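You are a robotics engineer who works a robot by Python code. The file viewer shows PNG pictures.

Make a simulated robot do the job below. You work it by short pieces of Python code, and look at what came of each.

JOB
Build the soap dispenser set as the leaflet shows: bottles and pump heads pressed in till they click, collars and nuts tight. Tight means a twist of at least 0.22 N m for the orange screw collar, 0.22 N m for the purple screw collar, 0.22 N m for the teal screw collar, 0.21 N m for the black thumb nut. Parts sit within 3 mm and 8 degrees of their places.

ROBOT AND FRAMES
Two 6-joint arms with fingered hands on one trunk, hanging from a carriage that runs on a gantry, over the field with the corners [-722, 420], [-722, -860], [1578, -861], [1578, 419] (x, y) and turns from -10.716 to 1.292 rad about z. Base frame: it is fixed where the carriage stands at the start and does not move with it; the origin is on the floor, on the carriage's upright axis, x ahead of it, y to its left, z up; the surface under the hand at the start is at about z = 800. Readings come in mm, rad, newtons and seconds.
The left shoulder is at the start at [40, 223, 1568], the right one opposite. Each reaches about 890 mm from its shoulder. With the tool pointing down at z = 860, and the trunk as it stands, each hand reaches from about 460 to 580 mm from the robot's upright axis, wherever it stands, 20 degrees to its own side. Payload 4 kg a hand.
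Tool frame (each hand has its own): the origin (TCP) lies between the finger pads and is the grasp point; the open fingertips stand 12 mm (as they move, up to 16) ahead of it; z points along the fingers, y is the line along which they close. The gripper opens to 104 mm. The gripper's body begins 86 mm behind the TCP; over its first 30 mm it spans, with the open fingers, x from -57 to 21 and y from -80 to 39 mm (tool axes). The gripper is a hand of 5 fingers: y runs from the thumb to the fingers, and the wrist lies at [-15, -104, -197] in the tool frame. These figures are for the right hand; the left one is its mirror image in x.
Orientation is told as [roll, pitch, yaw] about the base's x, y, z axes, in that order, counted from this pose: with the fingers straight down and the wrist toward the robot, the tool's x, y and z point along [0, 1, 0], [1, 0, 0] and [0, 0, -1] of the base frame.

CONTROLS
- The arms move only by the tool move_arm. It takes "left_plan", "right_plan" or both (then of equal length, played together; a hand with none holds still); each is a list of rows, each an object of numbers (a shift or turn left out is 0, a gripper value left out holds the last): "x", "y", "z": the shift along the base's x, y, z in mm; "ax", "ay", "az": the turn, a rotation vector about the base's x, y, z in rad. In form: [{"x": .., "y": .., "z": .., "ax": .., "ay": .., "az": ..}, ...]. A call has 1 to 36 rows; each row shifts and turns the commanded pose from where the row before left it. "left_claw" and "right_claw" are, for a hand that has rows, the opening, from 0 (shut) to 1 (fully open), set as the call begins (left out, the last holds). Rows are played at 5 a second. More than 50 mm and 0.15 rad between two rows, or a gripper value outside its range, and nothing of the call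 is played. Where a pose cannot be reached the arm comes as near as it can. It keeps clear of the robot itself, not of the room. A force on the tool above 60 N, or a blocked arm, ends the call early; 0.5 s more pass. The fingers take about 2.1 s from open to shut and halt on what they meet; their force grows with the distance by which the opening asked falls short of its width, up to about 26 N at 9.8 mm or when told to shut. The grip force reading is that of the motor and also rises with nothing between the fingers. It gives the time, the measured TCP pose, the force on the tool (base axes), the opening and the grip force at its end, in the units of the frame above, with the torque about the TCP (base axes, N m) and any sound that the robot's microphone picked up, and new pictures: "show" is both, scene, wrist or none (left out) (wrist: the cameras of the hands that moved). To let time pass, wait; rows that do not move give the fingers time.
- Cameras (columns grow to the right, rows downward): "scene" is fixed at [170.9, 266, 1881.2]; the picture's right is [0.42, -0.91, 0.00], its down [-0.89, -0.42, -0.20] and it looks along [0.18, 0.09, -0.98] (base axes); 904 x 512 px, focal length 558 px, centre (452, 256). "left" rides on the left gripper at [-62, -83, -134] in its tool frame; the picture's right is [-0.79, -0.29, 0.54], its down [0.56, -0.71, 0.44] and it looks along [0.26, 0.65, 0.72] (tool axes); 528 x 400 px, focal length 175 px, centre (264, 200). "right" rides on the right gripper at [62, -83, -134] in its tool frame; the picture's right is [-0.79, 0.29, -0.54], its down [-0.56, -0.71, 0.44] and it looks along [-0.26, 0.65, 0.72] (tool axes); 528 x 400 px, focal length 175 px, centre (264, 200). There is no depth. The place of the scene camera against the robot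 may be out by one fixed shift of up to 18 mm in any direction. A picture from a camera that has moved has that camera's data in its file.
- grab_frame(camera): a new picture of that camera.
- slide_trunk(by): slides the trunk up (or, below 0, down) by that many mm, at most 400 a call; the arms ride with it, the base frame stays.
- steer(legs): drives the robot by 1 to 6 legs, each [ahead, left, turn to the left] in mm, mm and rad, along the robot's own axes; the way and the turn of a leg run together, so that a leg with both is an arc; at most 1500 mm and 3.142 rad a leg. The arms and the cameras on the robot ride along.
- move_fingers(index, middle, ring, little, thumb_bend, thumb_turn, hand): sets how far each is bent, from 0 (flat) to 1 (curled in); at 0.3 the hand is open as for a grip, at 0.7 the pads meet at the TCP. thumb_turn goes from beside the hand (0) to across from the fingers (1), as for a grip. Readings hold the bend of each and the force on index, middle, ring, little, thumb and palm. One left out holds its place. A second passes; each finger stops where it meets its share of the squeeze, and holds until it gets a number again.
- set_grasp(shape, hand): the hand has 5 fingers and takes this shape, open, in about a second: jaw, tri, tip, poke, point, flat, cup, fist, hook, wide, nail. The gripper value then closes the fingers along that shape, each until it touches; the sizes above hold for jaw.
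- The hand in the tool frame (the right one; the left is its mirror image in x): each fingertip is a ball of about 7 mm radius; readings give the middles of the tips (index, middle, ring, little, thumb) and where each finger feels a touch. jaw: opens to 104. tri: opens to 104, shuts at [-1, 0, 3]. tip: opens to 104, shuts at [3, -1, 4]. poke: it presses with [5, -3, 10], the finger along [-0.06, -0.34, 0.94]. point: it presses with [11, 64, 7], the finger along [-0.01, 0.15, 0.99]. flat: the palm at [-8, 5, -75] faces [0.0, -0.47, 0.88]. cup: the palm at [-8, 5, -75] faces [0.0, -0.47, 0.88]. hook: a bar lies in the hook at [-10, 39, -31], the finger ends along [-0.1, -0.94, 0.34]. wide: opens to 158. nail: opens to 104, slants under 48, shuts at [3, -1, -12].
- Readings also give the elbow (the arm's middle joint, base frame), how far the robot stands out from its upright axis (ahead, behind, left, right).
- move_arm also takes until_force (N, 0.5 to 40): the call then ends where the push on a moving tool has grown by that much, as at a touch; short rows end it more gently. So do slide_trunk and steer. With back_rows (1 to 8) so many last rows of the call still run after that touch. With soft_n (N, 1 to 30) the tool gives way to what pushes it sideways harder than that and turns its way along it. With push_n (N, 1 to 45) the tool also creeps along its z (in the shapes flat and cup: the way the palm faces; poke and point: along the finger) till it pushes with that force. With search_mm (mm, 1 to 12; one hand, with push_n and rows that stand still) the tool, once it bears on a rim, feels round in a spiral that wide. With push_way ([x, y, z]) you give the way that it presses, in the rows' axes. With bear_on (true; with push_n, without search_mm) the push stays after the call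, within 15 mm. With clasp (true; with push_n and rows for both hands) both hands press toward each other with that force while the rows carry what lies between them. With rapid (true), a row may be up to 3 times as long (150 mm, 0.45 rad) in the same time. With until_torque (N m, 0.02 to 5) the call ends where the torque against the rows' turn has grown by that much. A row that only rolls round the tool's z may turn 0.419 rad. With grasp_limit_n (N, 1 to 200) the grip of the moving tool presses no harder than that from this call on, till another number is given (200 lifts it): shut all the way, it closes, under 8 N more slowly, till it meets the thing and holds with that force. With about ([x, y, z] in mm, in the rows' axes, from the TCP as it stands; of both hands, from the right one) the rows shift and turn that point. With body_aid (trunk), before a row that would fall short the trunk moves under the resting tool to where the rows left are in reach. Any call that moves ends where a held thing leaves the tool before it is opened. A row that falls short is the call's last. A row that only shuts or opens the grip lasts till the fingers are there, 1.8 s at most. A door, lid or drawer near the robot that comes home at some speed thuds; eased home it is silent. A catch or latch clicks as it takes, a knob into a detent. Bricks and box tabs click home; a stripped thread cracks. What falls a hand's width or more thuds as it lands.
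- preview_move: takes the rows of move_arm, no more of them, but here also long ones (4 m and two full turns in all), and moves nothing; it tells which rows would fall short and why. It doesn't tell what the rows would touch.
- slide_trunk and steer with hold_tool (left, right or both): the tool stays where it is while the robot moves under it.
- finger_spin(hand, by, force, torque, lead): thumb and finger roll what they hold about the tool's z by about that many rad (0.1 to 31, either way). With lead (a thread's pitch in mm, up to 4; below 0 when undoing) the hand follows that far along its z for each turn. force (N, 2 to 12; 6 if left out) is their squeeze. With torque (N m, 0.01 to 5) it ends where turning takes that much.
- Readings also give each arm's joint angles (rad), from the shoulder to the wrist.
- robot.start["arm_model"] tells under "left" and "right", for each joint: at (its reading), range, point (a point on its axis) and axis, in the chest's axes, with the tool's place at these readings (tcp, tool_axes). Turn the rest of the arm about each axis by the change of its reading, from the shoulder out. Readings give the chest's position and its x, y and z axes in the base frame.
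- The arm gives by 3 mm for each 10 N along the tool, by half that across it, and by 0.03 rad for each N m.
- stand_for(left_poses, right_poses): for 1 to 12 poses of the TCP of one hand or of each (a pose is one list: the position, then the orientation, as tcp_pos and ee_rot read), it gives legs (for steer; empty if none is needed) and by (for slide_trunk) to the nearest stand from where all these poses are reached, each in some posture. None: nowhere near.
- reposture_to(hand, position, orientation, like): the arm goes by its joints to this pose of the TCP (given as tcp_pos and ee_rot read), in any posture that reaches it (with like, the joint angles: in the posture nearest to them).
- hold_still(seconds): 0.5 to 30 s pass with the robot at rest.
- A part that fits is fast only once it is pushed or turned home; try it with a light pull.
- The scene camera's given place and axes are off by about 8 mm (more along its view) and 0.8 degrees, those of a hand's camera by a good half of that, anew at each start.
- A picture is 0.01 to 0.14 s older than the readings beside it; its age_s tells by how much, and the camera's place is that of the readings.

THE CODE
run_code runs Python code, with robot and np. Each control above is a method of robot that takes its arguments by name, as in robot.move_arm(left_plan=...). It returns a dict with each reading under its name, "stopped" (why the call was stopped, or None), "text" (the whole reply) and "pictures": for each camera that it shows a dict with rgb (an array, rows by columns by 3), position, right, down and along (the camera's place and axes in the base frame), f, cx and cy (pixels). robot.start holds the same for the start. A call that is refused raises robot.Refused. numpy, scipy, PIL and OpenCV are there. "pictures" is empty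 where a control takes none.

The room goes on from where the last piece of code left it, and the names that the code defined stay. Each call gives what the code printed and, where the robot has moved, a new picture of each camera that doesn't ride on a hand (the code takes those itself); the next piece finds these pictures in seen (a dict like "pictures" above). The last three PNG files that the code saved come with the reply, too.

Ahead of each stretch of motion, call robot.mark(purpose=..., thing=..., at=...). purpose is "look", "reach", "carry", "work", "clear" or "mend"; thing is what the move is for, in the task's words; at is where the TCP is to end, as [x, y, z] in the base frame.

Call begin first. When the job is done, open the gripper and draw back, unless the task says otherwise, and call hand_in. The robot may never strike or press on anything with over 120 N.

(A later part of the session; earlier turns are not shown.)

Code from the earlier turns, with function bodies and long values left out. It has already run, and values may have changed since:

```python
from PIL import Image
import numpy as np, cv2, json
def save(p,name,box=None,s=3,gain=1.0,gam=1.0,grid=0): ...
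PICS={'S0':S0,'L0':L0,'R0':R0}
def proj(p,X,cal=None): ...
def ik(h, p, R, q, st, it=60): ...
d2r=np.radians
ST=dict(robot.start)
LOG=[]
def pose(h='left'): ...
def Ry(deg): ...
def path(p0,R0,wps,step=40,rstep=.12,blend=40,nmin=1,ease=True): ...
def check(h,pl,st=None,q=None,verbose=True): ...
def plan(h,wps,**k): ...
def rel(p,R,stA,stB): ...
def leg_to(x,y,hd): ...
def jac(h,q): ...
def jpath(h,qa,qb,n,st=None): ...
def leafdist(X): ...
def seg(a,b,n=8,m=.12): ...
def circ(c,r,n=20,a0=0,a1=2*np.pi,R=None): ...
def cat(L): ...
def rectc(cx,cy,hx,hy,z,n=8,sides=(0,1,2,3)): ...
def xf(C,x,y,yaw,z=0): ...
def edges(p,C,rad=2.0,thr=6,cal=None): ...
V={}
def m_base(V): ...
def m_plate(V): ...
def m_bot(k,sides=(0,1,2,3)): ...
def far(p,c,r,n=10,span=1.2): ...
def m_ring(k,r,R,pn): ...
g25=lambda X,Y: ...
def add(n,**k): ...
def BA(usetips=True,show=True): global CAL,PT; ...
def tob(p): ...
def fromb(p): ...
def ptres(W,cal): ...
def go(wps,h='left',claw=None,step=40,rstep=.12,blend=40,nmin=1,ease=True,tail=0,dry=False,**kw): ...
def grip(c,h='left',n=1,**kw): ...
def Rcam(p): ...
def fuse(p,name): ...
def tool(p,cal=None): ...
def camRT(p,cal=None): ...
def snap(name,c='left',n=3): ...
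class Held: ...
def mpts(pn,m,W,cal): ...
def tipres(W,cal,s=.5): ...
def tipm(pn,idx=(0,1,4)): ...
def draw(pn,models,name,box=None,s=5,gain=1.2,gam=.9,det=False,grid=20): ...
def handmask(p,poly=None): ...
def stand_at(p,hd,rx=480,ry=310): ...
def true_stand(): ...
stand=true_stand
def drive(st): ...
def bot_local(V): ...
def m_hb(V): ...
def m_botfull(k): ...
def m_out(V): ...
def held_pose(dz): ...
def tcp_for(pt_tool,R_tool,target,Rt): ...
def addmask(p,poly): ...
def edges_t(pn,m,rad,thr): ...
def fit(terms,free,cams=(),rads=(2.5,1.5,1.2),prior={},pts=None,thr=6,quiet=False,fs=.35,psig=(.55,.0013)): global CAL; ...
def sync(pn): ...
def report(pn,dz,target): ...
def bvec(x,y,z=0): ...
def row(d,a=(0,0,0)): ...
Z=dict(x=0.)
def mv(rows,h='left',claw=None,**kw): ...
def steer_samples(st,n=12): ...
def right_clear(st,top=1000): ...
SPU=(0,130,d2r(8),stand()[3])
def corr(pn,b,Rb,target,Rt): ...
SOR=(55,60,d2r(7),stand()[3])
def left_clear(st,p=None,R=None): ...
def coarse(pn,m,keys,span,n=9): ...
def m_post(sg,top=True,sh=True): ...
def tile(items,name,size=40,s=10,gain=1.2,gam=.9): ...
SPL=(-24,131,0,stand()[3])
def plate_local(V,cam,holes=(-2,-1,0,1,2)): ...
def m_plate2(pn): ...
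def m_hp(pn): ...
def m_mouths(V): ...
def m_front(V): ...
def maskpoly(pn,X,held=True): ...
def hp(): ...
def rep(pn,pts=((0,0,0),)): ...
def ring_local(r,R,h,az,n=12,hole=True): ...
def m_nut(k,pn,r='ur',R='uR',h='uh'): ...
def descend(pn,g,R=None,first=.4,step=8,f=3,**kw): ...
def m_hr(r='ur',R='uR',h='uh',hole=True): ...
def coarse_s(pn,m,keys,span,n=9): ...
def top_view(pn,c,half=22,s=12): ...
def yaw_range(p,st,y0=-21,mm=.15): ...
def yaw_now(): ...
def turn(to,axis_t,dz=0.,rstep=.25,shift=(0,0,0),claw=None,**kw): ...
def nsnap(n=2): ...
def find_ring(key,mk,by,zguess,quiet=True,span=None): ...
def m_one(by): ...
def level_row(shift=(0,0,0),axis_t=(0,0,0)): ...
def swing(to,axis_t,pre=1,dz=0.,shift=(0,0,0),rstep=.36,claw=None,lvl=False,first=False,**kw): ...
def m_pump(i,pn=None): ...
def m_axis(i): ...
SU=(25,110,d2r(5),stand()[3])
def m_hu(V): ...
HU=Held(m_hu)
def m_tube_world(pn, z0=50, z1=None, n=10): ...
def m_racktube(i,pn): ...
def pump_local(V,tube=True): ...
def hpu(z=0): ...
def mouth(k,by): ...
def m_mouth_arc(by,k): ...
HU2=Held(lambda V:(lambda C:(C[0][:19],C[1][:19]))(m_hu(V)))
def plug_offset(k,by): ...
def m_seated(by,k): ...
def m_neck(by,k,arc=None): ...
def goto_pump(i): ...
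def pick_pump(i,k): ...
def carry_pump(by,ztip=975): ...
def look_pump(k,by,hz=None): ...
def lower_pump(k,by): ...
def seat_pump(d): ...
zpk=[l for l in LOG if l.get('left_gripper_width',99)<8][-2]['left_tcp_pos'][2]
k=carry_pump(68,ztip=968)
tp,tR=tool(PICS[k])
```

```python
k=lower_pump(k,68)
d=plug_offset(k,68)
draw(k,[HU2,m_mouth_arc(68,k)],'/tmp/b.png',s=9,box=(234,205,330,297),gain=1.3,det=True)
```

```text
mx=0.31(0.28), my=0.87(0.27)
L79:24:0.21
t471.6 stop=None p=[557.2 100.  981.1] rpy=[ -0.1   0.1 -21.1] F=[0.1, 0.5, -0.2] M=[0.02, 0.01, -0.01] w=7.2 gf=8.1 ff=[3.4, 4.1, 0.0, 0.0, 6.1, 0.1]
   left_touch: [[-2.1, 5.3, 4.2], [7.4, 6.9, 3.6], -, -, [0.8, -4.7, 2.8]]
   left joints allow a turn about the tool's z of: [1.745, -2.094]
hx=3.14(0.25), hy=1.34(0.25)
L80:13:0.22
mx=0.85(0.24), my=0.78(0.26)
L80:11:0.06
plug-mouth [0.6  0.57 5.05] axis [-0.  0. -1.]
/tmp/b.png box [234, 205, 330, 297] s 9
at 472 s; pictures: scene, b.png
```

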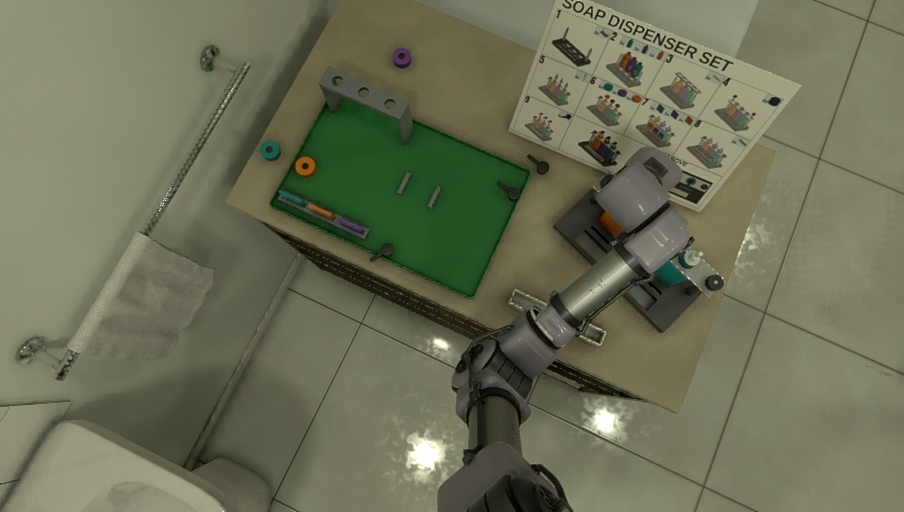

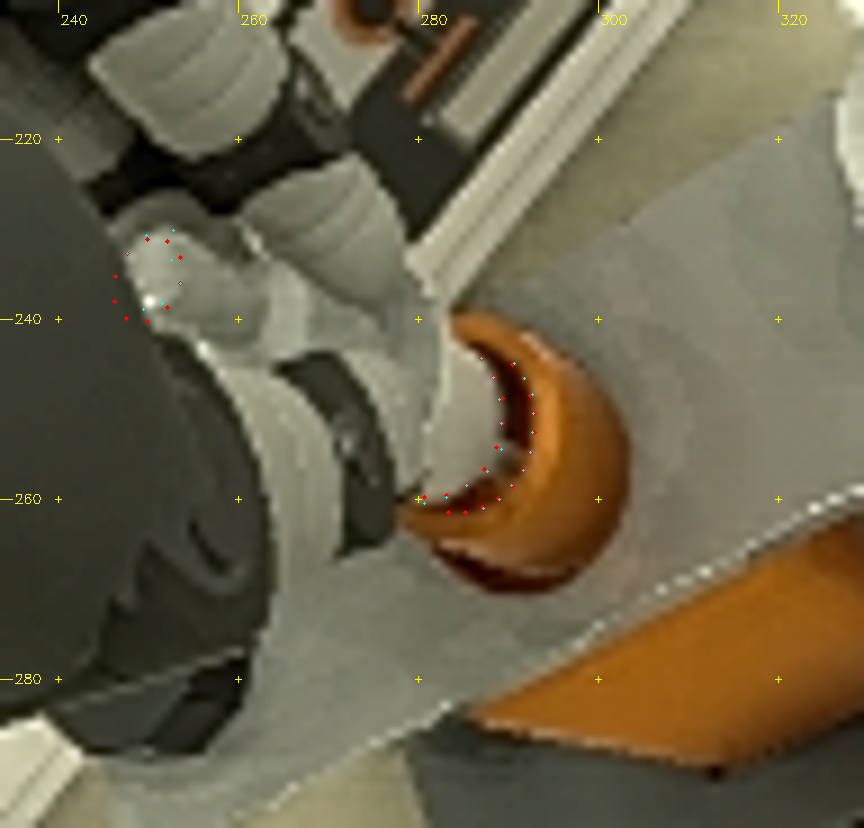

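```python
mv([row([d[0],d[1],-2]),row([0,0,-3]),row([0,0,-4]),row([0,0,-4]),row([0,0,-4]),row([0,0,-4]),row([0,0,-2]),Z,Z],until_force=2.5)
k=nsnap();save(PICS[k],'/tmp/a.png',(234,205,330,297),9,1.3,.9,20)
```

```text
t473.6 stop=None p=[555.4  99.1 958.1] rpy=[ -0.1   0.1 -21.1] F=[-0.8, -0.1, -0.3] M=[0.02, 0.02, -0.05] w=7.3 gf=8.0 ff=[3.2, 4.8, 0.0, 0.0, 6.7, 0.1]
   left_mean force: [-0.24, 0.22, -0.16]
   left_touch: [[-2.2, 4.4, 5.0], [7.1, 5.7, 3.5], -, -, [1.0, -5.1, 2.3]]
   right_mean force: [-0.05, -0.09, -0.03]
   left joints allow a turn about the tool's z of: [1.92, -2.269]
at 474 s; pictures: scene, a.png
```

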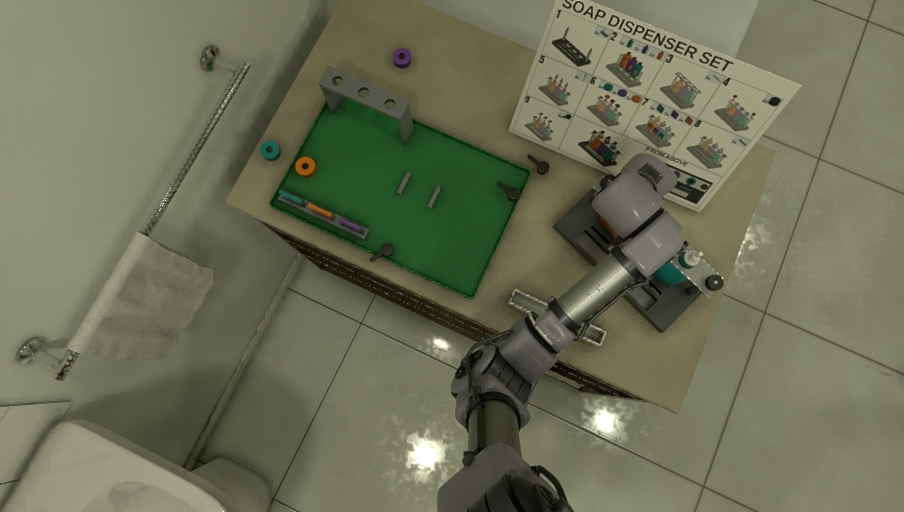

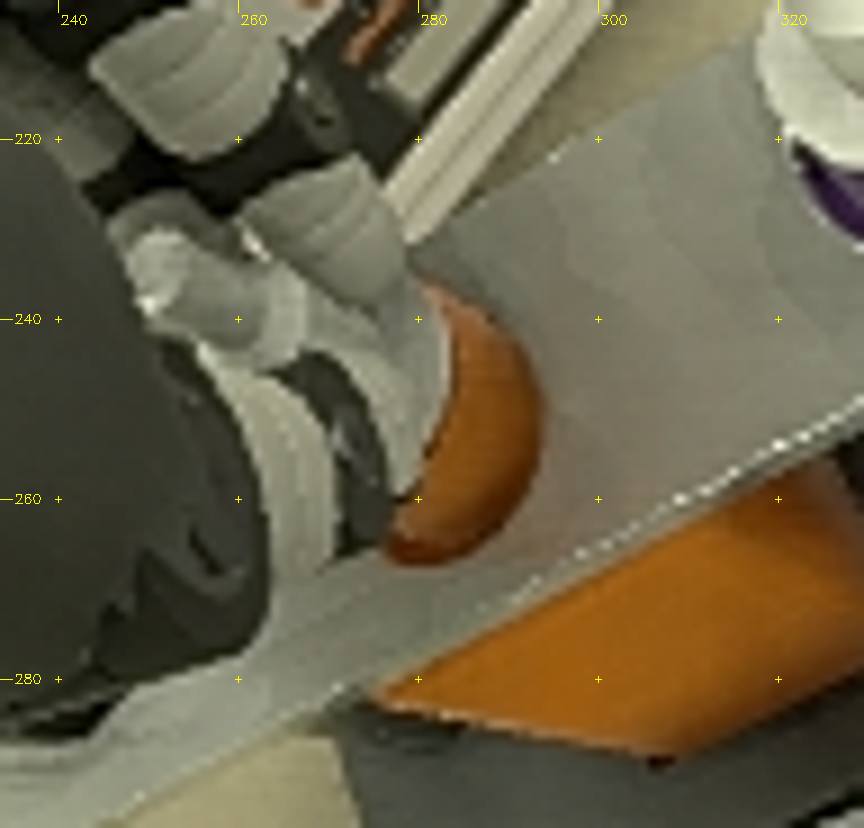

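```python
robot.mark(purpose='clear',thing='pump with dip tube',at=[555,99,1010])
mv([Z,Z,Z,row([0,0,10]),row([0,0,22]),row([0,0,20])],claw=.42)
k=nsnap(4);KP1=k;save(PICS[k],'/tmp/a.png',(224,170,400,310),5,1.3,.9,20)
snap('S18','scene',4);save(PICS['S18'],'/tmp/b.png',(240,30,560,290),3.2,1.3,.9,20)
```

```text
t476.4 stop=None p=[ 553.3  100.1 1010.3] rpy=[  0.1   0.1 -21.1] F=[-1.1, 0.4, 0.5] M=[0.01, 0.03, -0.01] w=43.6 gf=0.1 ff=[0.0, 0.0, 0.0, 0.0, 0.0, 0.0]
   left joints allow a turn about the tool's z of: [1.571, -1.92]
at 476 s; pictures: scene, a.png, b.png
```

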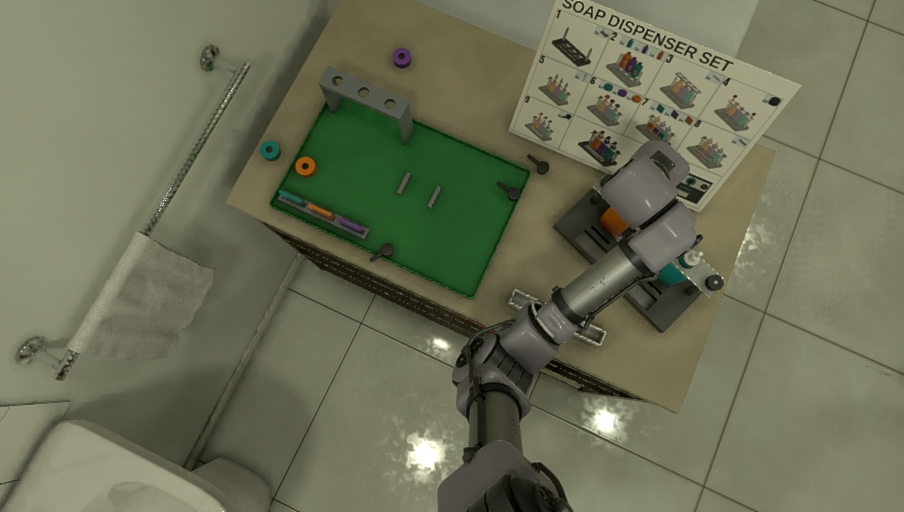

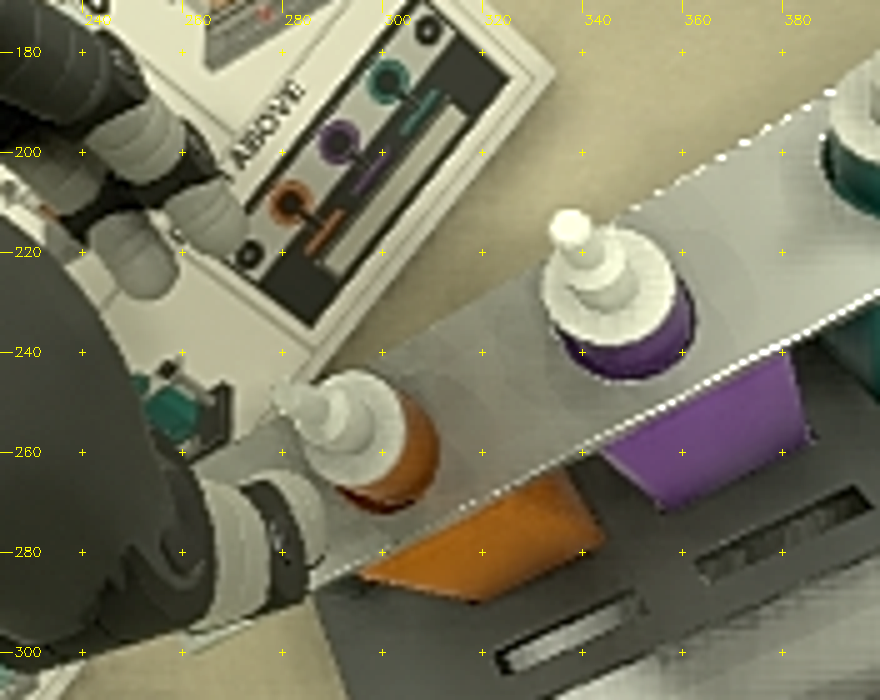

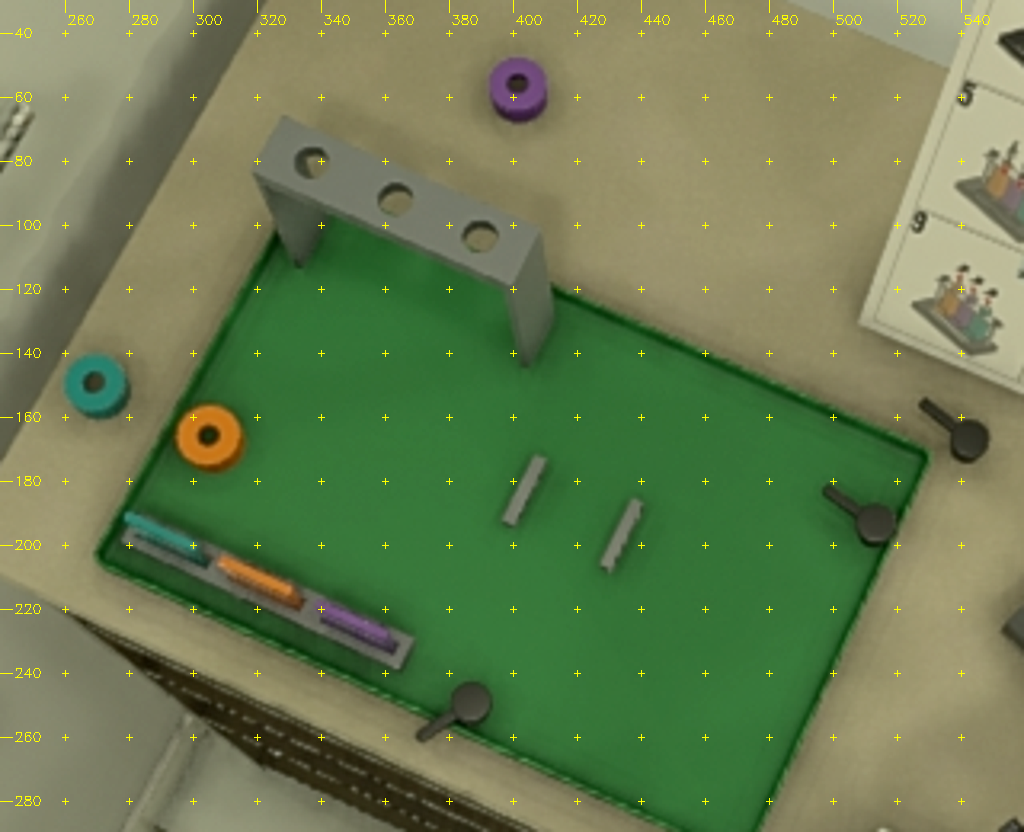

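```python
for i,l in enumerate(LOG):
    if 'left_tcp_pos' not in l or not(250<l['time_s']<400): continue
    h=[x for x in l['text'].split('\n') if x.startswith('heard')]
    tc=[x for x in l['text'].split('\n') if x.startswith('left_touch')]
    print(i,l['time_s'],l['left_tcp_pos'],round(np.degrees(l['left_ee_rot'][2])),l['left_shape'],l['left_gripper_width'],l['left_moment'][2],l['left_force'],h,tc[0][12:] if tc else '',[l['left_fingertips'][j] for j in(0,1,4)] if not tc else '')
```

```text
65 261.6 [561.6, 138.2, 934.3] 10 tip 0.0 0.01 [-3.8, -2.0, -1.1] []  [[-4.2, -13.9, -3.7], [9.9, -3.1, -58.0], [5.0, 2.5, 0.5]]
66 264.5 [560.1, 139.1, 976.0] 10 tip 0.0 -0.05 [0.2, -0.1, -0.3] []  [[-5.1, -6.2, 1.1], [9.9, -3.8, -47.7], [5.3, 0.2, 0.3]]
67 265.5 [560.0, 139.1, 975.8] 10 tri 95.6 -0.01 [0.5, 0.7, -1.8] []  [[-10.9, 55.7, 4.1], [10.7, 52.2, 4.8], [-0.1, -55.6, 2.7]]
68 267.8 [580.7, 153.9, 962.3] 10 tri 41.7 -0.02 [-0.6, -0.7, 0.2] []  [[-8.5, 27.4, 3.5], [9.8, 28.2, 4.0], [-0.4, -28.0, 2.6]]
69 269.2 [579.3, 155.0, 937.7] 10 tri 42.1 0.02 [0.0, -0.4, 0.0] []  [[-8.5, 27.4, 3.5], [9.8, 28.2, 4.0], [-0.4, -28.0, 2.6]]
70 271.5 [579.0, 155.1, 937.9] 10 tri 17.3 0.03 [-1.6, -0.5, 0.6] [] [[-4.5, 12.6, 3.8], [5.6, 11.1, 5.7], -, -, [0.1, -13.0, 3.1]] 
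71 275.5 [578.6, 157.0, 937.3] -8 tri 16.8 0.24 [-0.8, 0.0, -0.5] [] [[-5.4, 13.5, 3.4], [6.1, 11.0, 8.4], -, -, [-0.2, -13.1, 1.6]] 
72 277.8 [578.9, 157.0, 937.3] -16 tri 16.7 0.3 [-2.0, 1.7, 0.8] [] [[-4.6, 13.9, 4.6], [6.4, 11.5, 7.7], -, -, [-0.5, -13.6, 2.9]] 
73 280.1 [579.6, 156.4, 940.1] -11 tri 34.4 0.0 [0.2, -0.2, 0.2] []  [[-7.1, 24.0, 4.6], [10.0, 24.9, 4.0], [-0.2, -24.8, 3.0]]
74 282.0 [579.5, 156.0, 940.0] -11 tri 16.7 0.05 [-1.2, 0.1, -0.3] [] [[-4.9, 13.8, 4.0], [5.5, 10.4, 4.8], -, -, [-0.2, -14.4, 2.9]] 
75 284.5 [580.0, 156.6, 938.6] -22 tri 15.9 0.3 [-1.6, 2.1, 0.6] [] [[-5.5, 13.1, 3.9], [6.2, 10.1, 8.1], -, -, [-3.1, -14.3, 3.0]] 
76 286.3 [580.1, 156.5, 938.7] -23 tri 40.3 -0.03 [-0.6, -0.4, -0.7] []  [[-8.4, 27.3, 4.0], [9.8, 26.6, 4.1], [0.2, -28.3, 3.0]]
77 288.5 [454.3, 250.3, 844.7] -5 tri 40.3 0.02 [0.2, -0.2, -0.4] []  [[-8.4, 27.3, 4.0], [9.8, 26.6, 4.1], [0.2, -28.3, 3.0]]
78 290.2 [454.7, 248.0, 814.7] -5 tri 40.3 0.04 [-0.2, -0.5, -0.1] []  [[-8.4, 27.3, 4.0], [9.8, 26.6, 4.1], [0.2, -28.3, 3.0]]
79 292.1 [454.8, 248.1, 814.8] -5 tri 20.5 0.0 [-0.1, -0.4, 1.7] [] [[-4.1, 13.0, 3.6], [6.9, 13.2, 3.7], -, -, [-1.2, -13.0, 2.5]] 
80 294.8 [530.5, 34.4, 978.7] -22 tri 19.8 -0.03 [0.2, 0.4, 0.2] [] [[-3.4, 13.4, 4.4], [8.1, 14.1, 4.1], -, -, [0.5, -12.3, 3.0]] 
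81 296.4 [488.5, -74.7, 979.2] -21 tri 19.8 0.01 [0.5, -0.1, -1.8] [] [[-2.5, 13.5, 3.5], [8.0, 14.0, 4.5], -, -, [-0.2, -11.5, 2.9]] 
82 297.8 [487.2, -78.6, 959.8] -21 tri 19.8 -0.01 [-0.3, 0.2, -1.0] [] [[-2.9, 13.0, 4.1], [8.3, 13.7, 3.9], -, -, [-0.3, -12.4, 3.3]] 
83 300.1 [486.4, -80.8, 943.5] -21 tri 20.9 0.01 [-1.1, -0.2, 4.3] [] [[-2.7, 13.2, 2.6], [7.8, 12.5, 3.0], -, -, [0.5, -12.3, 2.9]] 
84 302.3 [485.9, -76.8, 942.9] -108 tri 20.1 0.02 [-4.6, 0.7, 4.8] [] [[-4.1, 13.2, 3.9], [8.1, 12.8, 3.8], -, -, [-1.4, -13.0, 3.4]] 
85 306.8 [487.7, -77.6, 944.1] 75 tri 37.5 -0.01 [1.0, 0.1, 1.1] []  [[-8.0, 25.1, 3.8], [9.5, 27.3, 3.9], [0.2, -27.7, 3.9]]
86 310.9 [486.1, -78.4, 943.6] -108 tri 18.2 0.01 [0.0, -1.5, 0.5] [] [[-4.6, 11.8, 4.3], [8.1, 12.1, 4.5], -, -, [0.0, -13.2, 3.1]] 
87 314.5 [487.5, -78.1, 944.2] 75 tri 38.9 -0.02 [-1.1, -0.2, 0.6] ['heard: pop']  [[-7.1, 27.1, 3.6], [9.7, 26.4, 3.7], [-0.6, -27.6, 2.6]]
88 318.4 [485.7, -76.2, 941.6] -109 tri 21.1 -0.01 [0.5, -1.1, 2.9] [] [[-4.6, 13.3, 2.8], [7.8, 11.6, 5.3], -, -, [0.9, -13.1, 2.7]] 
89 322.2 [488.5, -78.2, 941.3] 75 tri 38.5 -0.01 [-0.4, 0.5, 0.6] ['heard: snap']  [[-7.8, 26.2, 3.5], [10.5, 26.3, 3.5], [-0.1, -26.6, 2.3]]
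90 326.2 [485.5, -77.4, 941.4] -108 tri 17.7 0.01 [-1.7, -0.6, 3.5] [] [[-3.9, 12.5, 5.0], [9.1, 11.5, 3.9], -, -, [0.1, -11.3, 3.1]] 
91 330.7 [488.3, -79.6, 940.5] 75 tri 38.6 -0.01 [1.3, 0.2, -0.5] ['heard: pop']  [[-7.4, 25.6, 3.9], [9.8, 25.6, 3.7], [0.3, -26.5, 3.2]]
92 335.0 [486.2, -75.5, 939.6] -108 tri 18.8 -0.01 [-2.4, 1.3, 1.4] [] [[-4.5, 12.9, 3.9], [8.8, 12.8, 4.2], -, -, [0.7, -12.1, 3.8]] 
93 339.1 [487.6, -78.1, 938.8] 75 tri 39.2 0.0 [-0.1, -0.2, 0.3] ['heard: snap']  [[-8.6, 26.1, 3.3], [9.6, 27.2, 4.1], [0.3, -27.8, 3.0]]
94 339.9 [488.0, -80.0, 941.6] 75 tri 39.2 0.01 [-0.6, 0.0, 0.3] []  [[-8.6, 26.1, 3.3], [9.6, 27.2, 4.1], [0.3, -27.8, 3.0]]
95 343.8 [486.2, -77.4, 941.9] -78 tri 20.7 0.03 [2.7, -0.6, 2.2] [] [[-3.9, 12.5, 2.8], [8.8, 11.9, 4.4], -, -, [0.3, -12.6, 2.3]] 
96 347.7 [487.8, -77.3, 942.2] 75 tri 37.5 -0.02 [-0.6, 0.5, 0.7] ['heard: pop']  [[-8.4, 25.1, 4.5], [10.2, 24.7, 4.5], [0.3, -26.0, 3.0]]
97 351.5 [486.0, -77.0, 941.6] -98 tri 20.3 0.0 [2.7, -1.4, -0.3] [] [[-5.1, 12.5, 3.3], [7.6, 11.6, 3.9], -, -, [0.3, -13.3, 2.2]] 
98 355.0 [485.5, -79.6, 941.5] 12 tri 37.4 -0.01 [0.0, -1.1, -0.7] []  [[-8.1, 25.3, 4.1], [9.7, 25.6, 4.7], [0.5, -25.3, 2.6]]
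99 358.5 [484.8, -75.7, 941.2] -98 tri 20.3 0.03 [0.9, -0.1, 1.1] [] [[-4.8, 12.5, 4.3], [8.6, 12.3, 3.5], -, -, [0.0, -13.1, 3.4]] 
100 361.9 [486.5, -78.1, 941.5] 12 tri 36.5 0.05 [-0.3, 0.4, -0.9] []  [[-7.4, 25.1, 4.6], [9.5, 25.1, 3.9], [0.2, -26.4, 2.4]]
101 365.2 [486.8, -77.3, 941.7] -98 tri 19.2 -0.02 [3.3, -0.1, -0.2] [] [[-4.1, 13.2, 3.3], [7.3, 13.3, 4.0], -, -, [0.4, -12.6, 3.0]] 
102 368.7 [485.6, -77.0, 939.5] 13 tri 36.4 -0.01 [1.0, 0.8, 0.0] []  [[-7.9, 25.0, 4.2], [9.7, 26.0, 3.8], [-0.4, -26.1, 3.2]]
103 372.8 [485.6, -76.0, 939.0] -98 tri 18.6 0.06 [3.0, 0.8, -0.2] [] [[-5.3, 12.3, 4.0], [7.8, 13.3, 4.2], -, -, [2.3, -13.2, 2.0]] 
104 376.3 [484.6, -78.6, 939.0] 12 tri 36.9 0.01 [-0.2, -0.1, 0.4] []  [[-8.0, 24.9, 4.2], [10.2, 24.9, 4.0], [0.2, -27.1, 3.3]]
105 379.4 [485.7, -79.1, 938.8] -35 tri 17.3 0.12 [2.0, 0.0, 0.0] [] [[-5.3, 11.9, 3.6], [9.3, 11.5, 4.2], -, -, [-0.8, -11.5, 3.2]] 
106 382.8 [484.9, -78.1, 939.6] -48 tri 15.9 0.33 [-1.2, -0.6, 0.3] [] [[-5.5, 12.1, 3.7], [8.6, 12.1, 4.1], -, -, [1.5, -11.8, 3.0]] 
107 384.5 [485.2, -77.8, 939.6] -48 tri 36.9 0.05 [-0.2, -0.1, -0.4] []  [[-7.5, 25.6, 4.5], [9.5, 25.8, 4.1], [0.5, -27.3, 3.1]]
108 386.4 [504.3, -24.4, 961.2] -21 tri 37.1 -0.02 [-0.1, 0.1, -0.6] []  [[-7.5, 25.6, 4.5], [9.5, 25.8, 4.1], [0.5, -27.3, 3.1]]
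109 387.6 [505.6, -27.9, 941.6] -21 tri 37.1 -0.03 [0.0, -0.1, -0.6] []  [[-7.5, 25.6, 4.5], [9.5, 25.8, 4.1], [0.5, -27.3, 3.1]]
110 389.4 [504.6, -27.1, 940.2] -21 tri 16.7 0.06 [0.7, 0.3, -0.2] [] [[-4.7, 11.0, 4.0], [8.7, 13.6, 3.0], -, -, [0.0, -10.7, 1.5]] 
111 391.3 [507.5, -27.9, 938.5] -21 tri 17.7 0.01 [-5.0, -1.1, 20.5] ['heard: snap'] [[-4.6, 8.5, 2.8], [7.3, 11.0, 2.0], -, -, [-0.6, -12.7, 2.6]] 
112 392.1 [506.6, -28.5, 939.6] -21 tri 16.6 0.04 [1.4, -2.0, 0.6] [] [[-5.4, 10.2, 2.6], [9.4, 12.4, 3.0], -, -, [0.2, -11.5, 2.8]] 
113 393.6 [505.4, -26.8, 939.4] -21 tri 37.8 -0.03 [-0.8, 0.2, -0.1] []  [[-7.9, 24.4, 3.5], [9.9, 25.8, 3.8], [-0.5, -27.2, 3.1]]
114 395.5 [599.4, 73.5, 1009.8] -21 tri 30.7 -0.01 [0.4, -0.3, 0.0] []  [[-7.2, 22.4, 4.5], [9.5, 22.0, 4.4], [-0.6, -22.9, 3.5]]
115 398.0 [500.8, 670.1, 1010.1] 5 tri 30.7 0.0 [0.4, -0.1, -0.1] []  [[-7.2, 22.4, 4.5], [9.5, 22.0, 4.4], [-0.6, -22.9, 3.5]]
116 399.3 [552.0, 688.6, 982.3] 5 tri 30.7 -0.03 [-1.1, -0.3, -0.1] []  [[-7.2, 22.4, 4.5], [9.5, 22.0, 4.4], [-0.6, -22.9, 3.5]]
at 476 s; pictures: none, as the robot has not moved
```

```python
k=KP1;p=PICS[k];tp,tR=tool(p)
def tproj(X): return proj(p,np.array(X,float)@tR.T+tp)
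save(p,'/tmp/a.png',(140,140,310,320),6,1.5,.8,0)
im=np.array(Image.open('/tmp/a.png'))
def U(X): u=tproj(X);return (int((u[0]-140+.5)*6),int((u[1]-140+.5)*6))
for y in range(-70,-19,10):
    for z in range(-70,11,10):
        cv2.circle(im,U([0,y,z]),2,(255,255,0),-1)
        if z in(0,-30,-60) and y in(-30,-50,-70): cv2.putText(im,f'{y},{z}',U([0,y,z]),0,.4,(255,255,0),1)
for y in range(20,71,10):
    for z in range(-70,11,10):
        cv2.circle(im,U([-9,y,z]),2,(0,255,255),-1)
        if z in(0,-30,-60) and y in(30,50,70): cv2.putText(im,f'{y},{z}',U([-9,y,z]),0,.4,(0,255,255),1)
for t_ in ST['left_fingertips']: cv2.circle(im,U(t_),4,(255,0,0),-1)
Image.fromarray(im).save('/tmp/a.png');print(ST['left_fingertips'],ST['left_bend'])
```

```text
[[-7.9, 29.2, 2.7], [9.7, 29.2, 2.8], [26.5, -6.7, -55.5], [41.7, -9.8, -62.4], [0.7, -30.4, 3.0]] [0.53, 0.53, 0.95, 0.96, 0.53, 1.0]
at 476 s; pictures: a.png
```

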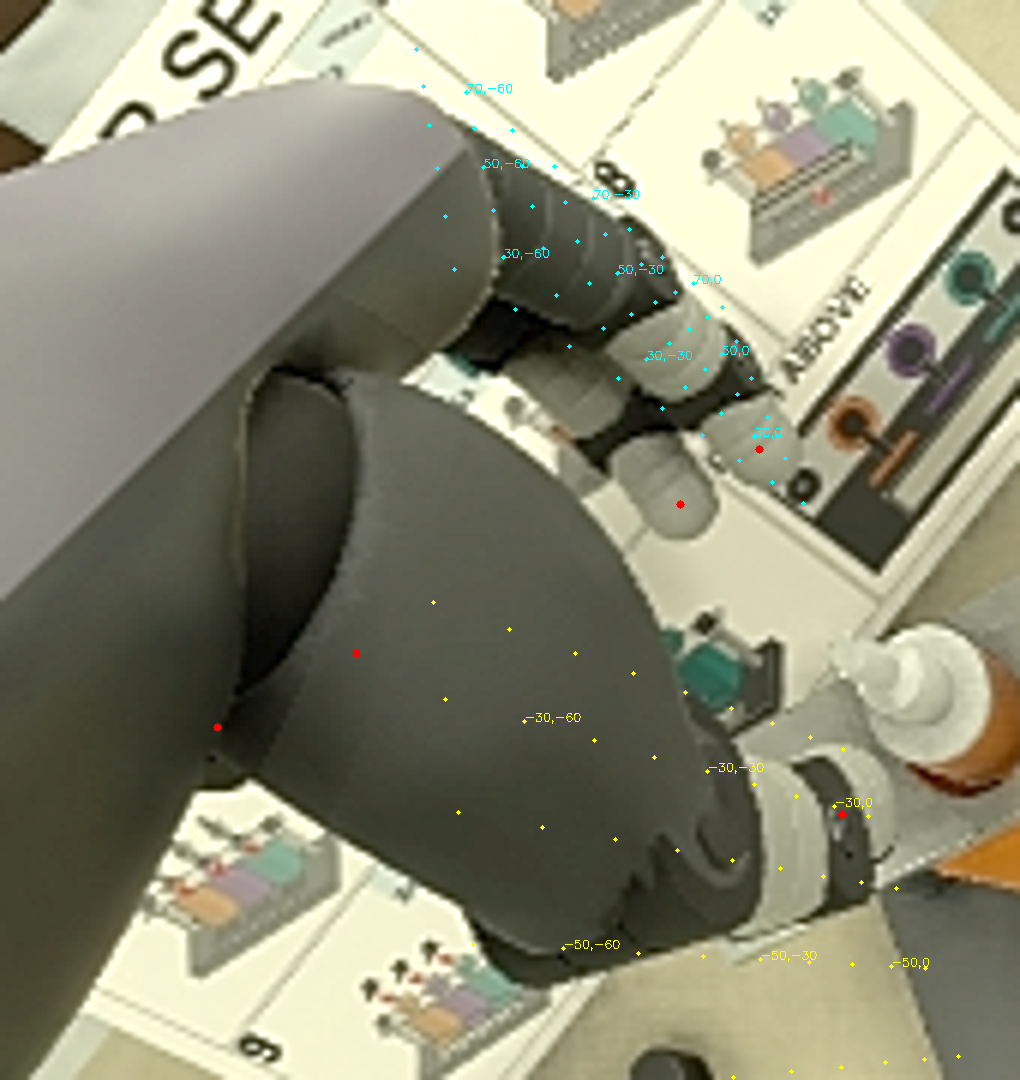

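```python
print('SOR',np.round(SOR,2),'SPU',np.round(SPU,2),'SPL',np.round(SPL,2),'SU',np.round(SU,2))
print([ (l['time_s'],l['robot x, y, heading']) for l in LOG if 'robot x, y, heading' in l][::6])
print(robot.start['text'][-1800:])
for c,yaws in[((706,642,814),(0,10,20)),((402,709,818),(20,35,50)),((403,793,814),(45,60,75))]:
    for st in[(25,110,d2r(5),1391),(60,110,d2r(5),1391),(100,80,d2r(5),1391),(-80,130,d2r(8),1391),(-60,180,d2r(8),1391),(-100,200,d2r(8),1391)]:
        o=[]
        for yw in yaws:
            q,e,mar,Pj=ik('left',c,Ry(yw),[.4,.6,0,1.2,.5,-.9,0],st);o.append(f'{yw}: e{e:.0f} m{mar:.2f} el{q[3]:.2f}')
        print(c,np.round(st[:3],2),o,Pj[3].round())
```

```text
SOR [  55.     60.      0.12 1389.4 ] SPU [   0.    130.      0.14 1390.9 ] SPL [ -24.   131.     0.  1389.8] SU [  25.    110.      0.09 1391.4 ]
[(3.4, [-0.4, -0.7, -0.003]), (17.5, [75.9, 44.4, 0.089]), (27.7, [-58.2, -153.5, -0.384]), (37.4, [-2.5, 122.6, 0.133]), (50.3, [-33.6, -88.4, -0.376]), (59.5, [-33.7, -88.5, -0.376]), (73.9, [-8.7, -21.9, -0.367]), (83.7, [-8.9, -22.1, -0.368]), (93.7, [-21.8, 133.9, 0.001]), (103.7, [-40.6, -108.1, -0.375]), (114.2, [-40.7, -108.1, -0.376]), (264.5, [-40.7, -108.1, -0.375]), (277.8, [-40.7, -108.1, -0.376]), (290.2, [-40.7, -108.1, -0.376]), (302.3, [-81.9, -218.1, -0.371]), (326.2, [-81.9, -218.1, -0.371]), (347.7, [-81.9, -218.1, -0.371]), (368.7, [-81.8, -218.1, -0.371]), (386.4, [-81.8, -218.2, -0.371]), (395.5, [-81.9, -218.1, -0.371]), (406.5, [18.9, 103.3, 0.09]), (420.1, [-125.3, -159.2, -0.366]), (430.2, [30.8, 109.8, 0.071]), (447.1, [-96.5, -98.5, -0.354]), (456.1, [30.4, 104.8, 0.069]), (471.6, [-78.0, -28.8, -0.377])]
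time_s: 0.0
left_tcp_pos: [288.1, 422.3, 1080.7]
left_ee_rot: [-0.001, 0.001, 0.002]
left_force: [-0.5, 0.2, 0.1]
left_moment: [-0.03, 0.03, 0.0]
left_gripper_width: 103.8
left_finger_force: 0.1
left_shape: jaw
left_bend: [0.3, 0.3, 0.3, 0.3, 0.3, 0.98]
left_finger forces: [0.0, 0.0, 0.0, 0.0, 0.1, 0.0]
left_fingertips: [[-11.4, 58.3, 3.0], [9.9, 59.4, 3.8], [30.8, 59.0, -0.1], [54.5, 55.6, -17.9], [-0.3, -58.8, 2.3]]
left_joint angles: [-0.867, 0.946, 0.0, 2.1, 0.087, -0.564, 0.873]
left_elbow: [-93.8, 501.6, 1415.6]
right_tcp_pos: [615.8, 83.0, 1008.1]
right_ee_rot: [0.0, 0.001, 0.0]
right_force: [0.1, -0.5, 0.5]
right_moment: [0.03, 0.01, -0.01]
right_gripper_width: 103.6
right_finger_force: 0.0
right_shape: jaw
right_bend: [0.3, 0.3, 0.3, 0.3, 0.3, 0.98]
right_finger forces: [0.0, 0.0, 0.0, 0.1, 0.0, 0.1]
right_fingertips: [[10.3, 58.0, 3.2], [-10.4, 58.0, 5.0], [-31.0, 59.1, 0.0], [-55.1, 55.2, -17.9], [-0.1, -59.6, 2.2]]
right_joint angles: [0.859, -0.384, 0.0, 0.237, 2.423, 0.59, -2.428]
right_elbow: [302.7, -94.2, 1380.9]
trunk travel left (down, up): [-741.0, 59.0]
robot x, y, heading: [-0.4, -0.7, -0.003]
stands out: [693.0, 170.0, 582.0, 295.0]
chest position: [-0.2, 0.7, 1568.9]
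chest axes: [[1.0, 0.0, 0.0], [0.0, 1.0, 0.0], [0.0, 0.0, 1.0]]
(706, 642, 814) [ 25.   110.     0.09] ['0: e84 m0.47 el0.50', '10: e76 m0.47 el0.50', '20: e73 m0.47 el0.50'] [ 324.  436. 1214.]
(706, 642, 814) [ 60.   110.     0.09] ['0: e59 m0.47 el0.50', '10: e51 m0.47 el0.50', '20: e46 m0.47 el0.50'] [ 353.  442. 1208.]
(706, 642, 814) [100.    80.     0.09] ['0: e44 m0.48 el0.52', '10: e35 m0.47 el0.50', '20: e29 m0.47 el0.50'] [ 383.  432. 1206.]
(706, 642, 814) [-80.   130.     0.14] ['0: e166 m0.47 el0.50', '10: e160 m0.47 el0.50', '20: e158 m0.47 el0.50'] [ 225.  436. 1232.]
(706, 642, 814) [-60.   180.     0.14] ['0: e134 m0.47 el0.50', '10: e128 m0.47 el0.50', '20: e128 m0.47 el0.50'] [ 244.  470. 1224.]
(706, 642, 814) [-100.    200.      0.14] ['0: e161 m0.47 el0.50', '10: e156 m0.46 el0.50', '20: e156 m0.43 el0.50'] [ 209.  480. 1229.]
(402, 709, 818) [ 25.   110.     0.09] ['20: e0 m1.05 el1.34', '35: e0 m0.98 el1.34', '50: e0 m0.92 el1.32'] [  45.  507. 1091.]
(402, 709, 818) [ 60.   110.     0.09] ['20: e0 m0.92 el1.43', '35: e0 m0.94 el1.43', '50: e0 m0.97 el1.42'] [  43.  519. 1100.]
(402, 709, 818) [100.    80.     0.09] ['20: e0 m0.81 el1.42', '35: e0 m0.82 el1.43', '50: e0 m0.86 el1.43'] [  52.  516. 1125.]
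(402, 709, 818) [-80.   130.     0.14] ['20: e0 m0.81 el0.96', '35: e0 m0.75 el0.95', '50: e0 m0.71 el0.89'] [  64.  479. 1098.]
(402, 709, 818) [-60.   180.     0.14] ['20: e0 m0.76 el1.21', '35: e0 m0.70 el1.19', '50: e0 m0.65 el1.13'] [  44.  504. 1074.]
(402, 709, 818) [-100.    200.      0.14] ['20: e0 m0.68 el1.08', '35: e0 m0.63 el1.05', '50: e0 m0.58 el0.98'] [  46.  508. 1085.]
(403, 793, 814) [ 25.   110.     0.09] ['45: e0 m0.99 el1.03', '60: e0 m0.96 el0.99', '75: e0 m0.89 el0.93'] [ 119.  517. 1106.]
(403, 793, 814) [ 60.   110.     0.09] ['45: e0 m1.08 el1.14', '60: e0 m1.03 el1.12', '75: e0 m0.98 el1.07'] [ 111.  527. 1105.]
(403, 793, 814) [100.    80.     0.09] ['45: e0 m1.01 el1.13', '60: e0 m1.05 el1.12', '75: e0 m1.05 el1.09'] [ 122.  518. 1119.]
(403, 793, 814) [-80.   130.     0.14] ['45: e1 m0.21 el0.24', '60: e10 m0.07 el0.11', '75: e23 m0.35 el0.38'] [ 170.  505. 1194.]
(403, 793, 814) [-60.   180.     0.14] ['45: e0 m0.78 el0.87', '60: e0 m0.74 el0.80', '75: e0 m0.64 el0.67'] [ 114.  532. 1115.]
(403, 793, 814) [-100.    200.      0.14] ['45: e0 m0.66 el0.69', '60: e0 m0.55 el0.59', '75: e0 m0.34 el0.38'] [ 126.  540. 1148.]
at 476 s; pictures: none, as the robot has not moved
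```

```python
res_=[]
for hd in(-35,-28,-21,-10):
  for x in(60,100,140,180,220):
    y=266-np.sqrt(max(212**2-(x-171)**2,0))
    st=(x,y,d2r(hd),1391)
    o=[]
    for yw in(-10,5,20,35):
        q,e,mar,Pj=ik('left',(706,642,815),Ry(yw),[.4,.8,0,1.0,.5,-.9,0],st);o.append(f'{yw}: e{e:.0f} m{mar:.2f} el{q[3]:.2f}')
    print(hd,x,round(y),o,Pj[3].round())
for by in(0,):
    P_=fromb([0,by,945])
    for rx,ry in[(480,340),(500,360),(520,380),(460,380)]:
        st=stand_at(P_,-21,rx,ry);print(rx,ry,[(y,q.round(2)) for y,q in yaw_range(P_,st)])
```

```text
-35 60 85 ['-10: e76 m0.26 el0.29', '5: e8 m0.47 el0.50', '20: e0 m0.67 el0.71', '35: e0 m0.70 el0.73'] [ 364.  470. 1171.]
-35 100 66 ['-10: e49 m0.11 el0.15', '5: e0 m0.60 el0.63', '20: e0 m0.72 el0.85', '35: e0 m0.72 el0.87'] [ 370.  484. 1189.]
-35 140 56 ['-10: e15 m0.22 el0.25', '5: e0 m0.59 el0.79', '20: e0 m0.51 el0.95', '35: e0 m0.51 el0.97'] [ 381.  499. 1211.]
-35 180 54 ['-10: e0 m0.32 el0.35', '5: e0 m0.44 el0.76', '20: e20 m0.38 el0.85', '35: e0 m0.33 el1.02'] [ 399.  515. 1233.]
-35 220 60 ['-10: e0 m0.35 el0.76', '5: e0 m0.15 el1.20', '20: e66 m0.21 el1.09', '35: e0 m0.17 el1.06'] [ 426.  535. 1258.]
-28 60 85 ['-10: e68 m0.43 el0.47', '5: e12 m0.37 el0.41', '20: e0 m0.60 el0.64', '35: e0 m0.62 el0.66'] [ 361.  456. 1154.]
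-28 100 66 ['-10: e36 m0.10 el0.13', '5: e0 m0.64 el0.68', '20: e0 m0.80 el0.83', '35: e0 m0.81 el0.85'] [ 356.  476. 1163.]
-28 140 56 ['-10: e0 m0.42 el0.46', '5: e0 m0.80 el0.90', '20: e0 m0.75 el0.98', '35: e0 m0.76 el0.99'] [ 359.  497. 1181.]
-28 180 54 ['-10: e0 m0.56 el0.78', '5: e0 m0.55 el1.07', '20: e0 m0.54 el1.07', '35: e0 m0.55 el1.10'] [ 370.  519. 1204.]
-28 220 60 ['-10: e33 m0.26 el1.30', '5: e0 m0.36 el1.17', '20: e5 m0.38 el1.06', '35: e0 m0.37 el1.19'] [ 387.  542. 1229.]
-21 60 85 ['-10: e56 m0.08 el0.11', '5: e21 m0.52 el0.56', '20: e0 m0.38 el0.41', '35: e0 m0.44 el0.48'] [ 376.  435. 1155.]
-21 100 66 ['-10: e39 m0.33 el0.37', '5: e0 m0.54 el0.58', '20: e0 m0.72 el0.75', '35: e0 m0.73 el0.76'] [ 355.  458. 1144.]
-21 140 56 ['-10: e0 m0.43 el0.47', '5: e0 m0.83 el0.86', '20: e0 m0.91 el0.95', '35: e0 m0.92 el0.95'] [ 348.  481. 1150.]
-21 180 54 ['-10: e0 m0.82 el0.85', '5: e0 m0.82 el1.06', '20: e0 m0.80 el1.10', '35: e0 m0.82 el1.11'] [ 348.  506. 1167.]
-21 220 60 ['-10: e0 m0.69 el1.06', '5: e0 m0.59 el1.21', '20: e0 m0.59 el1.21', '35: e0 m0.62 el1.23'] [ 355.  533. 1189.]
-10 60 85 ['-10: e67 m0.47 el0.51', '5: e42 m0.27 el0.30', '20: e25 m0.35 el0.38', '35: e23 m0.35 el0.38'] [ 406.  413. 1206.]
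-10 100 66 ['-10: e45 m0.62 el0.66', '5: e18 m0.47 el0.51', '20: e0 m0.31 el0.35', '35: e0 m0.41 el0.44'] [ 385.  424. 1155.]
-10 140 56 ['-10: e24 m0.20 el0.23', '5: e0 m0.63 el0.66', '20: e0 m0.75 el0.79', '35: e0 m0.76 el0.79'] [ 356.  444. 1127.]
-10 180 54 ['-10: e0 m0.71 el0.74', '5: e0 m0.91 el0.95', '20: e0 m0.98 el1.01', '35: e0 m0.98 el1.01'] [ 342.  466. 1122.]
-10 220 60 ['-10: e0 m1.00 el1.03', '5: e0 m1.02 el1.15', '20: e0 m1.00 el1.19', '35: e0 m1.02 el1.19'] [ 333.  493. 1127.]
480 340 [(-111, array([ 0.38,  0.45,  1.49,  1.11, -1.84, -1.41])), (79, array([ 0.33, -0.09,  1.43, -0.75, -1.83,  1.61]))]
500 360 [(-111, array([ 0.47,  0.45,  1.34,  1.08, -1.84, -1.49])), (84, array([ 0.42, -0.04,  1.3 , -0.68, -1.85,  1.7 ]))]
520 380 [(-111, array([ 0.57,  0.44,  1.17,  1.04, -1.84, -1.58])), (84, array([ 0.48,  0.  ,  1.2 , -0.64, -1.82,  1.71]))]
460 380 [(-111, array([ 0.33,  0.56,  1.49,  1.21, -1.81, -1.44])), (79, array([ 0.28,  0.01,  1.51, -0.66, -1.85,  1.58]))]
at 476 s; pictures: none, as the robot has not moved
```

```python
V['ch']=16.
TRC=np.array([1.0,.3,0.])
SCP=(150,52,d2r(-21),stand()[3]);right_clear(SCP,990)
c=np.array([V['cPx'],V['cPy'],V['cPz']]);YW=15
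g=c-Ry(YW)@TRC
robot.mark(purpose='reach',thing='purple screw collar',at=[g[0],g[1],815.5])
p1,R1=rel((g[0]-15,g[1]-15,1000),Ry(YW),SCP,stand());print(p1);left_clear(SCP,p1,R1)
pl=go([(p1,R1)],dry=True)
q=ik('left',(g[0]-15,g[1]-15,1000),Ry(YW),ST['left_joint angles'],SCP)[0]
check('left',[((g[0],g[1],z),Ry(YW)) for z in np.linspace(1000,815,10)],SCP,q)
```

```text
right hand: to assembly 243, to leaflet 428, end [ 409. -484.  996.] lowest 960.0
[ 472.84  538.69 1000.  ]
left: leaflet 240 way [[473.0, 539.0], [513.0, 554.0], [552.0, 570.0], [592.0, 586.0], [632.0, 602.0], [671.0, 618.0]] [ 691.  626. 1000.]
left n=13 err=390.8 margin=0.43 maxjump=0.48 q=[-0.72  1.57  1.96  1.38 -0.34  0.6 ] elbow=[ 148.  476. 1285.] elbow max y=482 min z=1079
left n=10 err=306.5 margin=0.14 maxjump=2.48 q=[-0.1   0.89  0.52 -1.27  0.39  2.3 ] elbow=[ 372.  493. 1173.] elbow max y=571 min z=1173
at 476 s; pictures: none, as the robot has not moved
```

```python
import io,contextlib
def try_stand(st,g,YW,zr=1000,off=(-15,-15)):
    pr=(g[0]+off[0],g[1]+off[1],zr)
    p1,R1=rel(pr,Ry(YW),st,stand())
    pl,rows=plan('left',[(p1,R1)],step=20)
    print(np.round(st[:2]),round(np.degrees(st[2])),'yaw',YW,'ride',p1.round())
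    q,em,w=check('left',pl)
    p0,R0=np.array(pr),Ry(YW)
    check('left',path(p0,R0,[((g[0],g[1],900),None),((g[0],g[1],815),None)],step=15),st,q)
for st,yw in[((150,52,-21),15),((180,54,-10),15),((190,55,0),15),((200,56,5),15),((200,56,5),5),((180,54,-10),5),((180,54,-5),10)]:
    s=(st[0],st[1],d2r(st[2]),stand()[3]);try_stand(s,g,yw);right_clear(s,990)
```

```text
[150  52] -21 yaw 15 ride [ 473.  539. 1000.]
left n=24 err=398.7 margin=0.29 maxjump=0.36 q=[-0.76  1.59  1.99  1.41 -0.29  0.6 ] elbow=[ 148.  478. 1293.] elbow max y=482 min z=1077
left n=14 err=372.3 margin=0.12 maxjump=2.30 q=[-0.1   0.89  0.52 -1.27  0.39  2.29] elbow=[ 372.  493. 1173.] elbow max y=572 min z=1173
right hand: to assembly 243, to leaflet 428, end [ 409. -484.  996.] lowest 960.0
[180  54] -10 yaw 15 ride [ 541.  428. 1000.]
left n=18 err=88.1 margin=0.28 maxjump=0.29 q=[-0.88  1.68  1.72  0.82 -0.25  1.2 ] elbow=[ 169.  481. 1334.] elbow max y=481 min z=1078
left n=14 err=61.2 margin=0.33 maxjump=0.38 q=[ 0.06  0.73  1.01  0.74 -0.57  0.08] elbow=[ 343.  485. 1136.] elbow max y=604 min z=1136
right hand: to assembly 163, to leaflet 328, end [ 536. -423.  996.] lowest 960.0
[190  55] 0 yaw 15 ride [ 602.  317. 1000.]
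left n=13 err=0.0 margin=0.57 maxjump=0.06 q=[ 0.07  0.87  1.63  0.67 -1.06  0.35] elbow=[ 184.  392. 1172.] elbow max y=392 min z=1078
left n=14 err=0.0 margin=0.85 maxjump=0.08 q=[ 0.33  0.55  0.89  0.62 -0.67 -0.13] elbow=[ 355.  457. 1122.] elbow max y=538 min z=1121
right hand: to assembly 112, to leaflet 250, end [ 624. -353.  996.] lowest 960.0
[200  56] 5 yaw 15 ride [ 620.  260. 1000.]
left n=10 err=0.0 margin=0.57 maxjump=0.06 q=[ 0.23  0.7   1.59  0.58 -1.17  0.2 ] elbow=[ 208.  336. 1139.] elbow max y=336 min z=1079
left n=14 err=0.0 margin=0.80 maxjump=0.08 q=[ 0.43  0.46  0.83  0.56 -0.69 -0.21] elbow=[ 362.  447. 1122.] elbow max y=506 min z=1118
right hand: to assembly 103, to leaflet 209, end [ 668. -313.  996.] lowest 960.0
[200  56] 5 yaw 5 ride [ 620.  260. 1000.]
left n=10 err=0.0 margin=0.57 maxjump=0.07 q=[ 0.24  0.74  1.56  0.74 -1.15 -0.01] elbow=[ 213.  346. 1150.] elbow max y=346 min z=1079
left n=14 err=0.0 margin=0.73 maxjump=0.09 q=[ 0.48  0.49  0.76  0.77 -0.73 -0.54] elbow=[ 373.  457. 1135.] elbow max y=517 min z=1127
right hand: to assembly 103, to leaflet 209, end [ 668. -313.  996.] lowest 960.0
[180  54] -10 yaw 5 ride [ 541.  428. 1000.]
left n=18 err=96.3 margin=0.36 maxjump=0.22 q=[-0.79  1.65  1.7   1.14 -0.19  0.69] elbow=[ 164.  478. 1313.] elbow max y=479 min z=1078
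left n=14 err=364.1 margin=0.00 maxjump=1.74 q=[-1.15  2.11  1.39  2.14  0.55  0.27] elbow=[ 494.  514. 1441.] elbow max y=604 min z=1319
right hand: to assembly 163, to leaflet 328, end [ 536. -423.  996.] lowest 960.0
[180  54] -5 yaw 10 ride [ 579.  372. 1000.]
left n=15 err=0.0 margin=0.57 maxjump=0.07 q=[-0.18  1.13  1.64  0.85 -0.82  0.45] elbow=[ 163.  451. 1240.] elbow max y=451 min z=1078
left n=14 err=0.0 margin=0.87 maxjump=0.08 q=[ 0.25  0.65  0.9   0.8  -0.64 -0.23] elbow=[ 353.  472. 1132.] elbow max y=577 min z=1132
right hand: to assembly 135, to leaflet 293, end [ 577. -390.  996.] lowest 960.0
at 476 s; pictures: none, as the robot has not moved
```

```python
SCP=(195,55,d2r(3),stand()[3]);right_clear(SCP,990)
robot.mark(purpose='reach',thing='purple screw collar',at=[g[0],g[1],815.5])
p1,R1=rel((g[0]-25,g[1]-15,1005),Ry(YW),SCP,stand());assert left_clear(SCP,p1,R1)>40
go([(p1,R1)],claw=.55)
drive(SCP)
go([((g[0],g[1],930),Ry(YW)),((g[0],g[1],855),None)],step=35,blend=30)
k=nsnap(3)
def m_col(key,k): return m_nut(key,k,'cr','cR','ch')
fit([(k,m_col('cP',k))],['cPx','cPy'],rads=(2.5,1.2),thr=5)
draw(k,[m_col('cP',k)],'/tmp/b.png',s=7,box=(234,195,350,300),det=True)
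```

```text
right hand: to assembly 105, to leaflet 226, end [ 650. -330.  996.] lowest 960.0
left: leaflet 58 way [[605.0, 287.0], [630.0, 346.0], [650.0, 406.0], [665.0, 468.0], [675.0, 531.0], [680.0, 594.0]] [ 681.  626. 1005.]
t478.3 stop=None p=[ 609.   285.1 1004.3] rpy=[-0.2 -0.1 -9.7] F=[-0.3, -0.4, 0.0] M=[0.0, -0.01, 0.0] w=56.0 gf=0.1 ff=[0.0, 0.1, 0.0, 0.1, 0.0, 0.0]
   left joints allow a turn about the tool's z of: [1.571, -2.443]
t480.5 stop=None p=[ 684.5  631.1 1006.3] rpy=[-0.1  0.  15.4] F=[-1.1, -0.1, 0.9] M=[0.01, 0.02, 0.0] w=56.0 gf=0.2 ff=[0.0, 0.0, 0.0, 0.0, 0.0, 0.0]
   stand [ 198.5    59.3     0.06 1391.4 ] wanted [ 195.     55.      0.05 1390.1 ]
t482.2 stop=None p=[705.  644.3 853.2] rpy=[ 0.1 -0.1 14.7] F=[-0.2, -0.6, -0.9] M=[-0.04, 0.0, -0.03] w=56.0 gf=0.0 ff=[0.1, 0.0, 0.0, 0.0, 0.0, 0.0]
   left joints allow a turn about the tool's z of: [0.524, -1.571]
cPx=705.48(0.18), cPy=641.26(0.18)
L83:32:0.13
/tmp/b.png box [234, 195, 350, 300] s 7
at 482 s; pictures: scene, b.png
```

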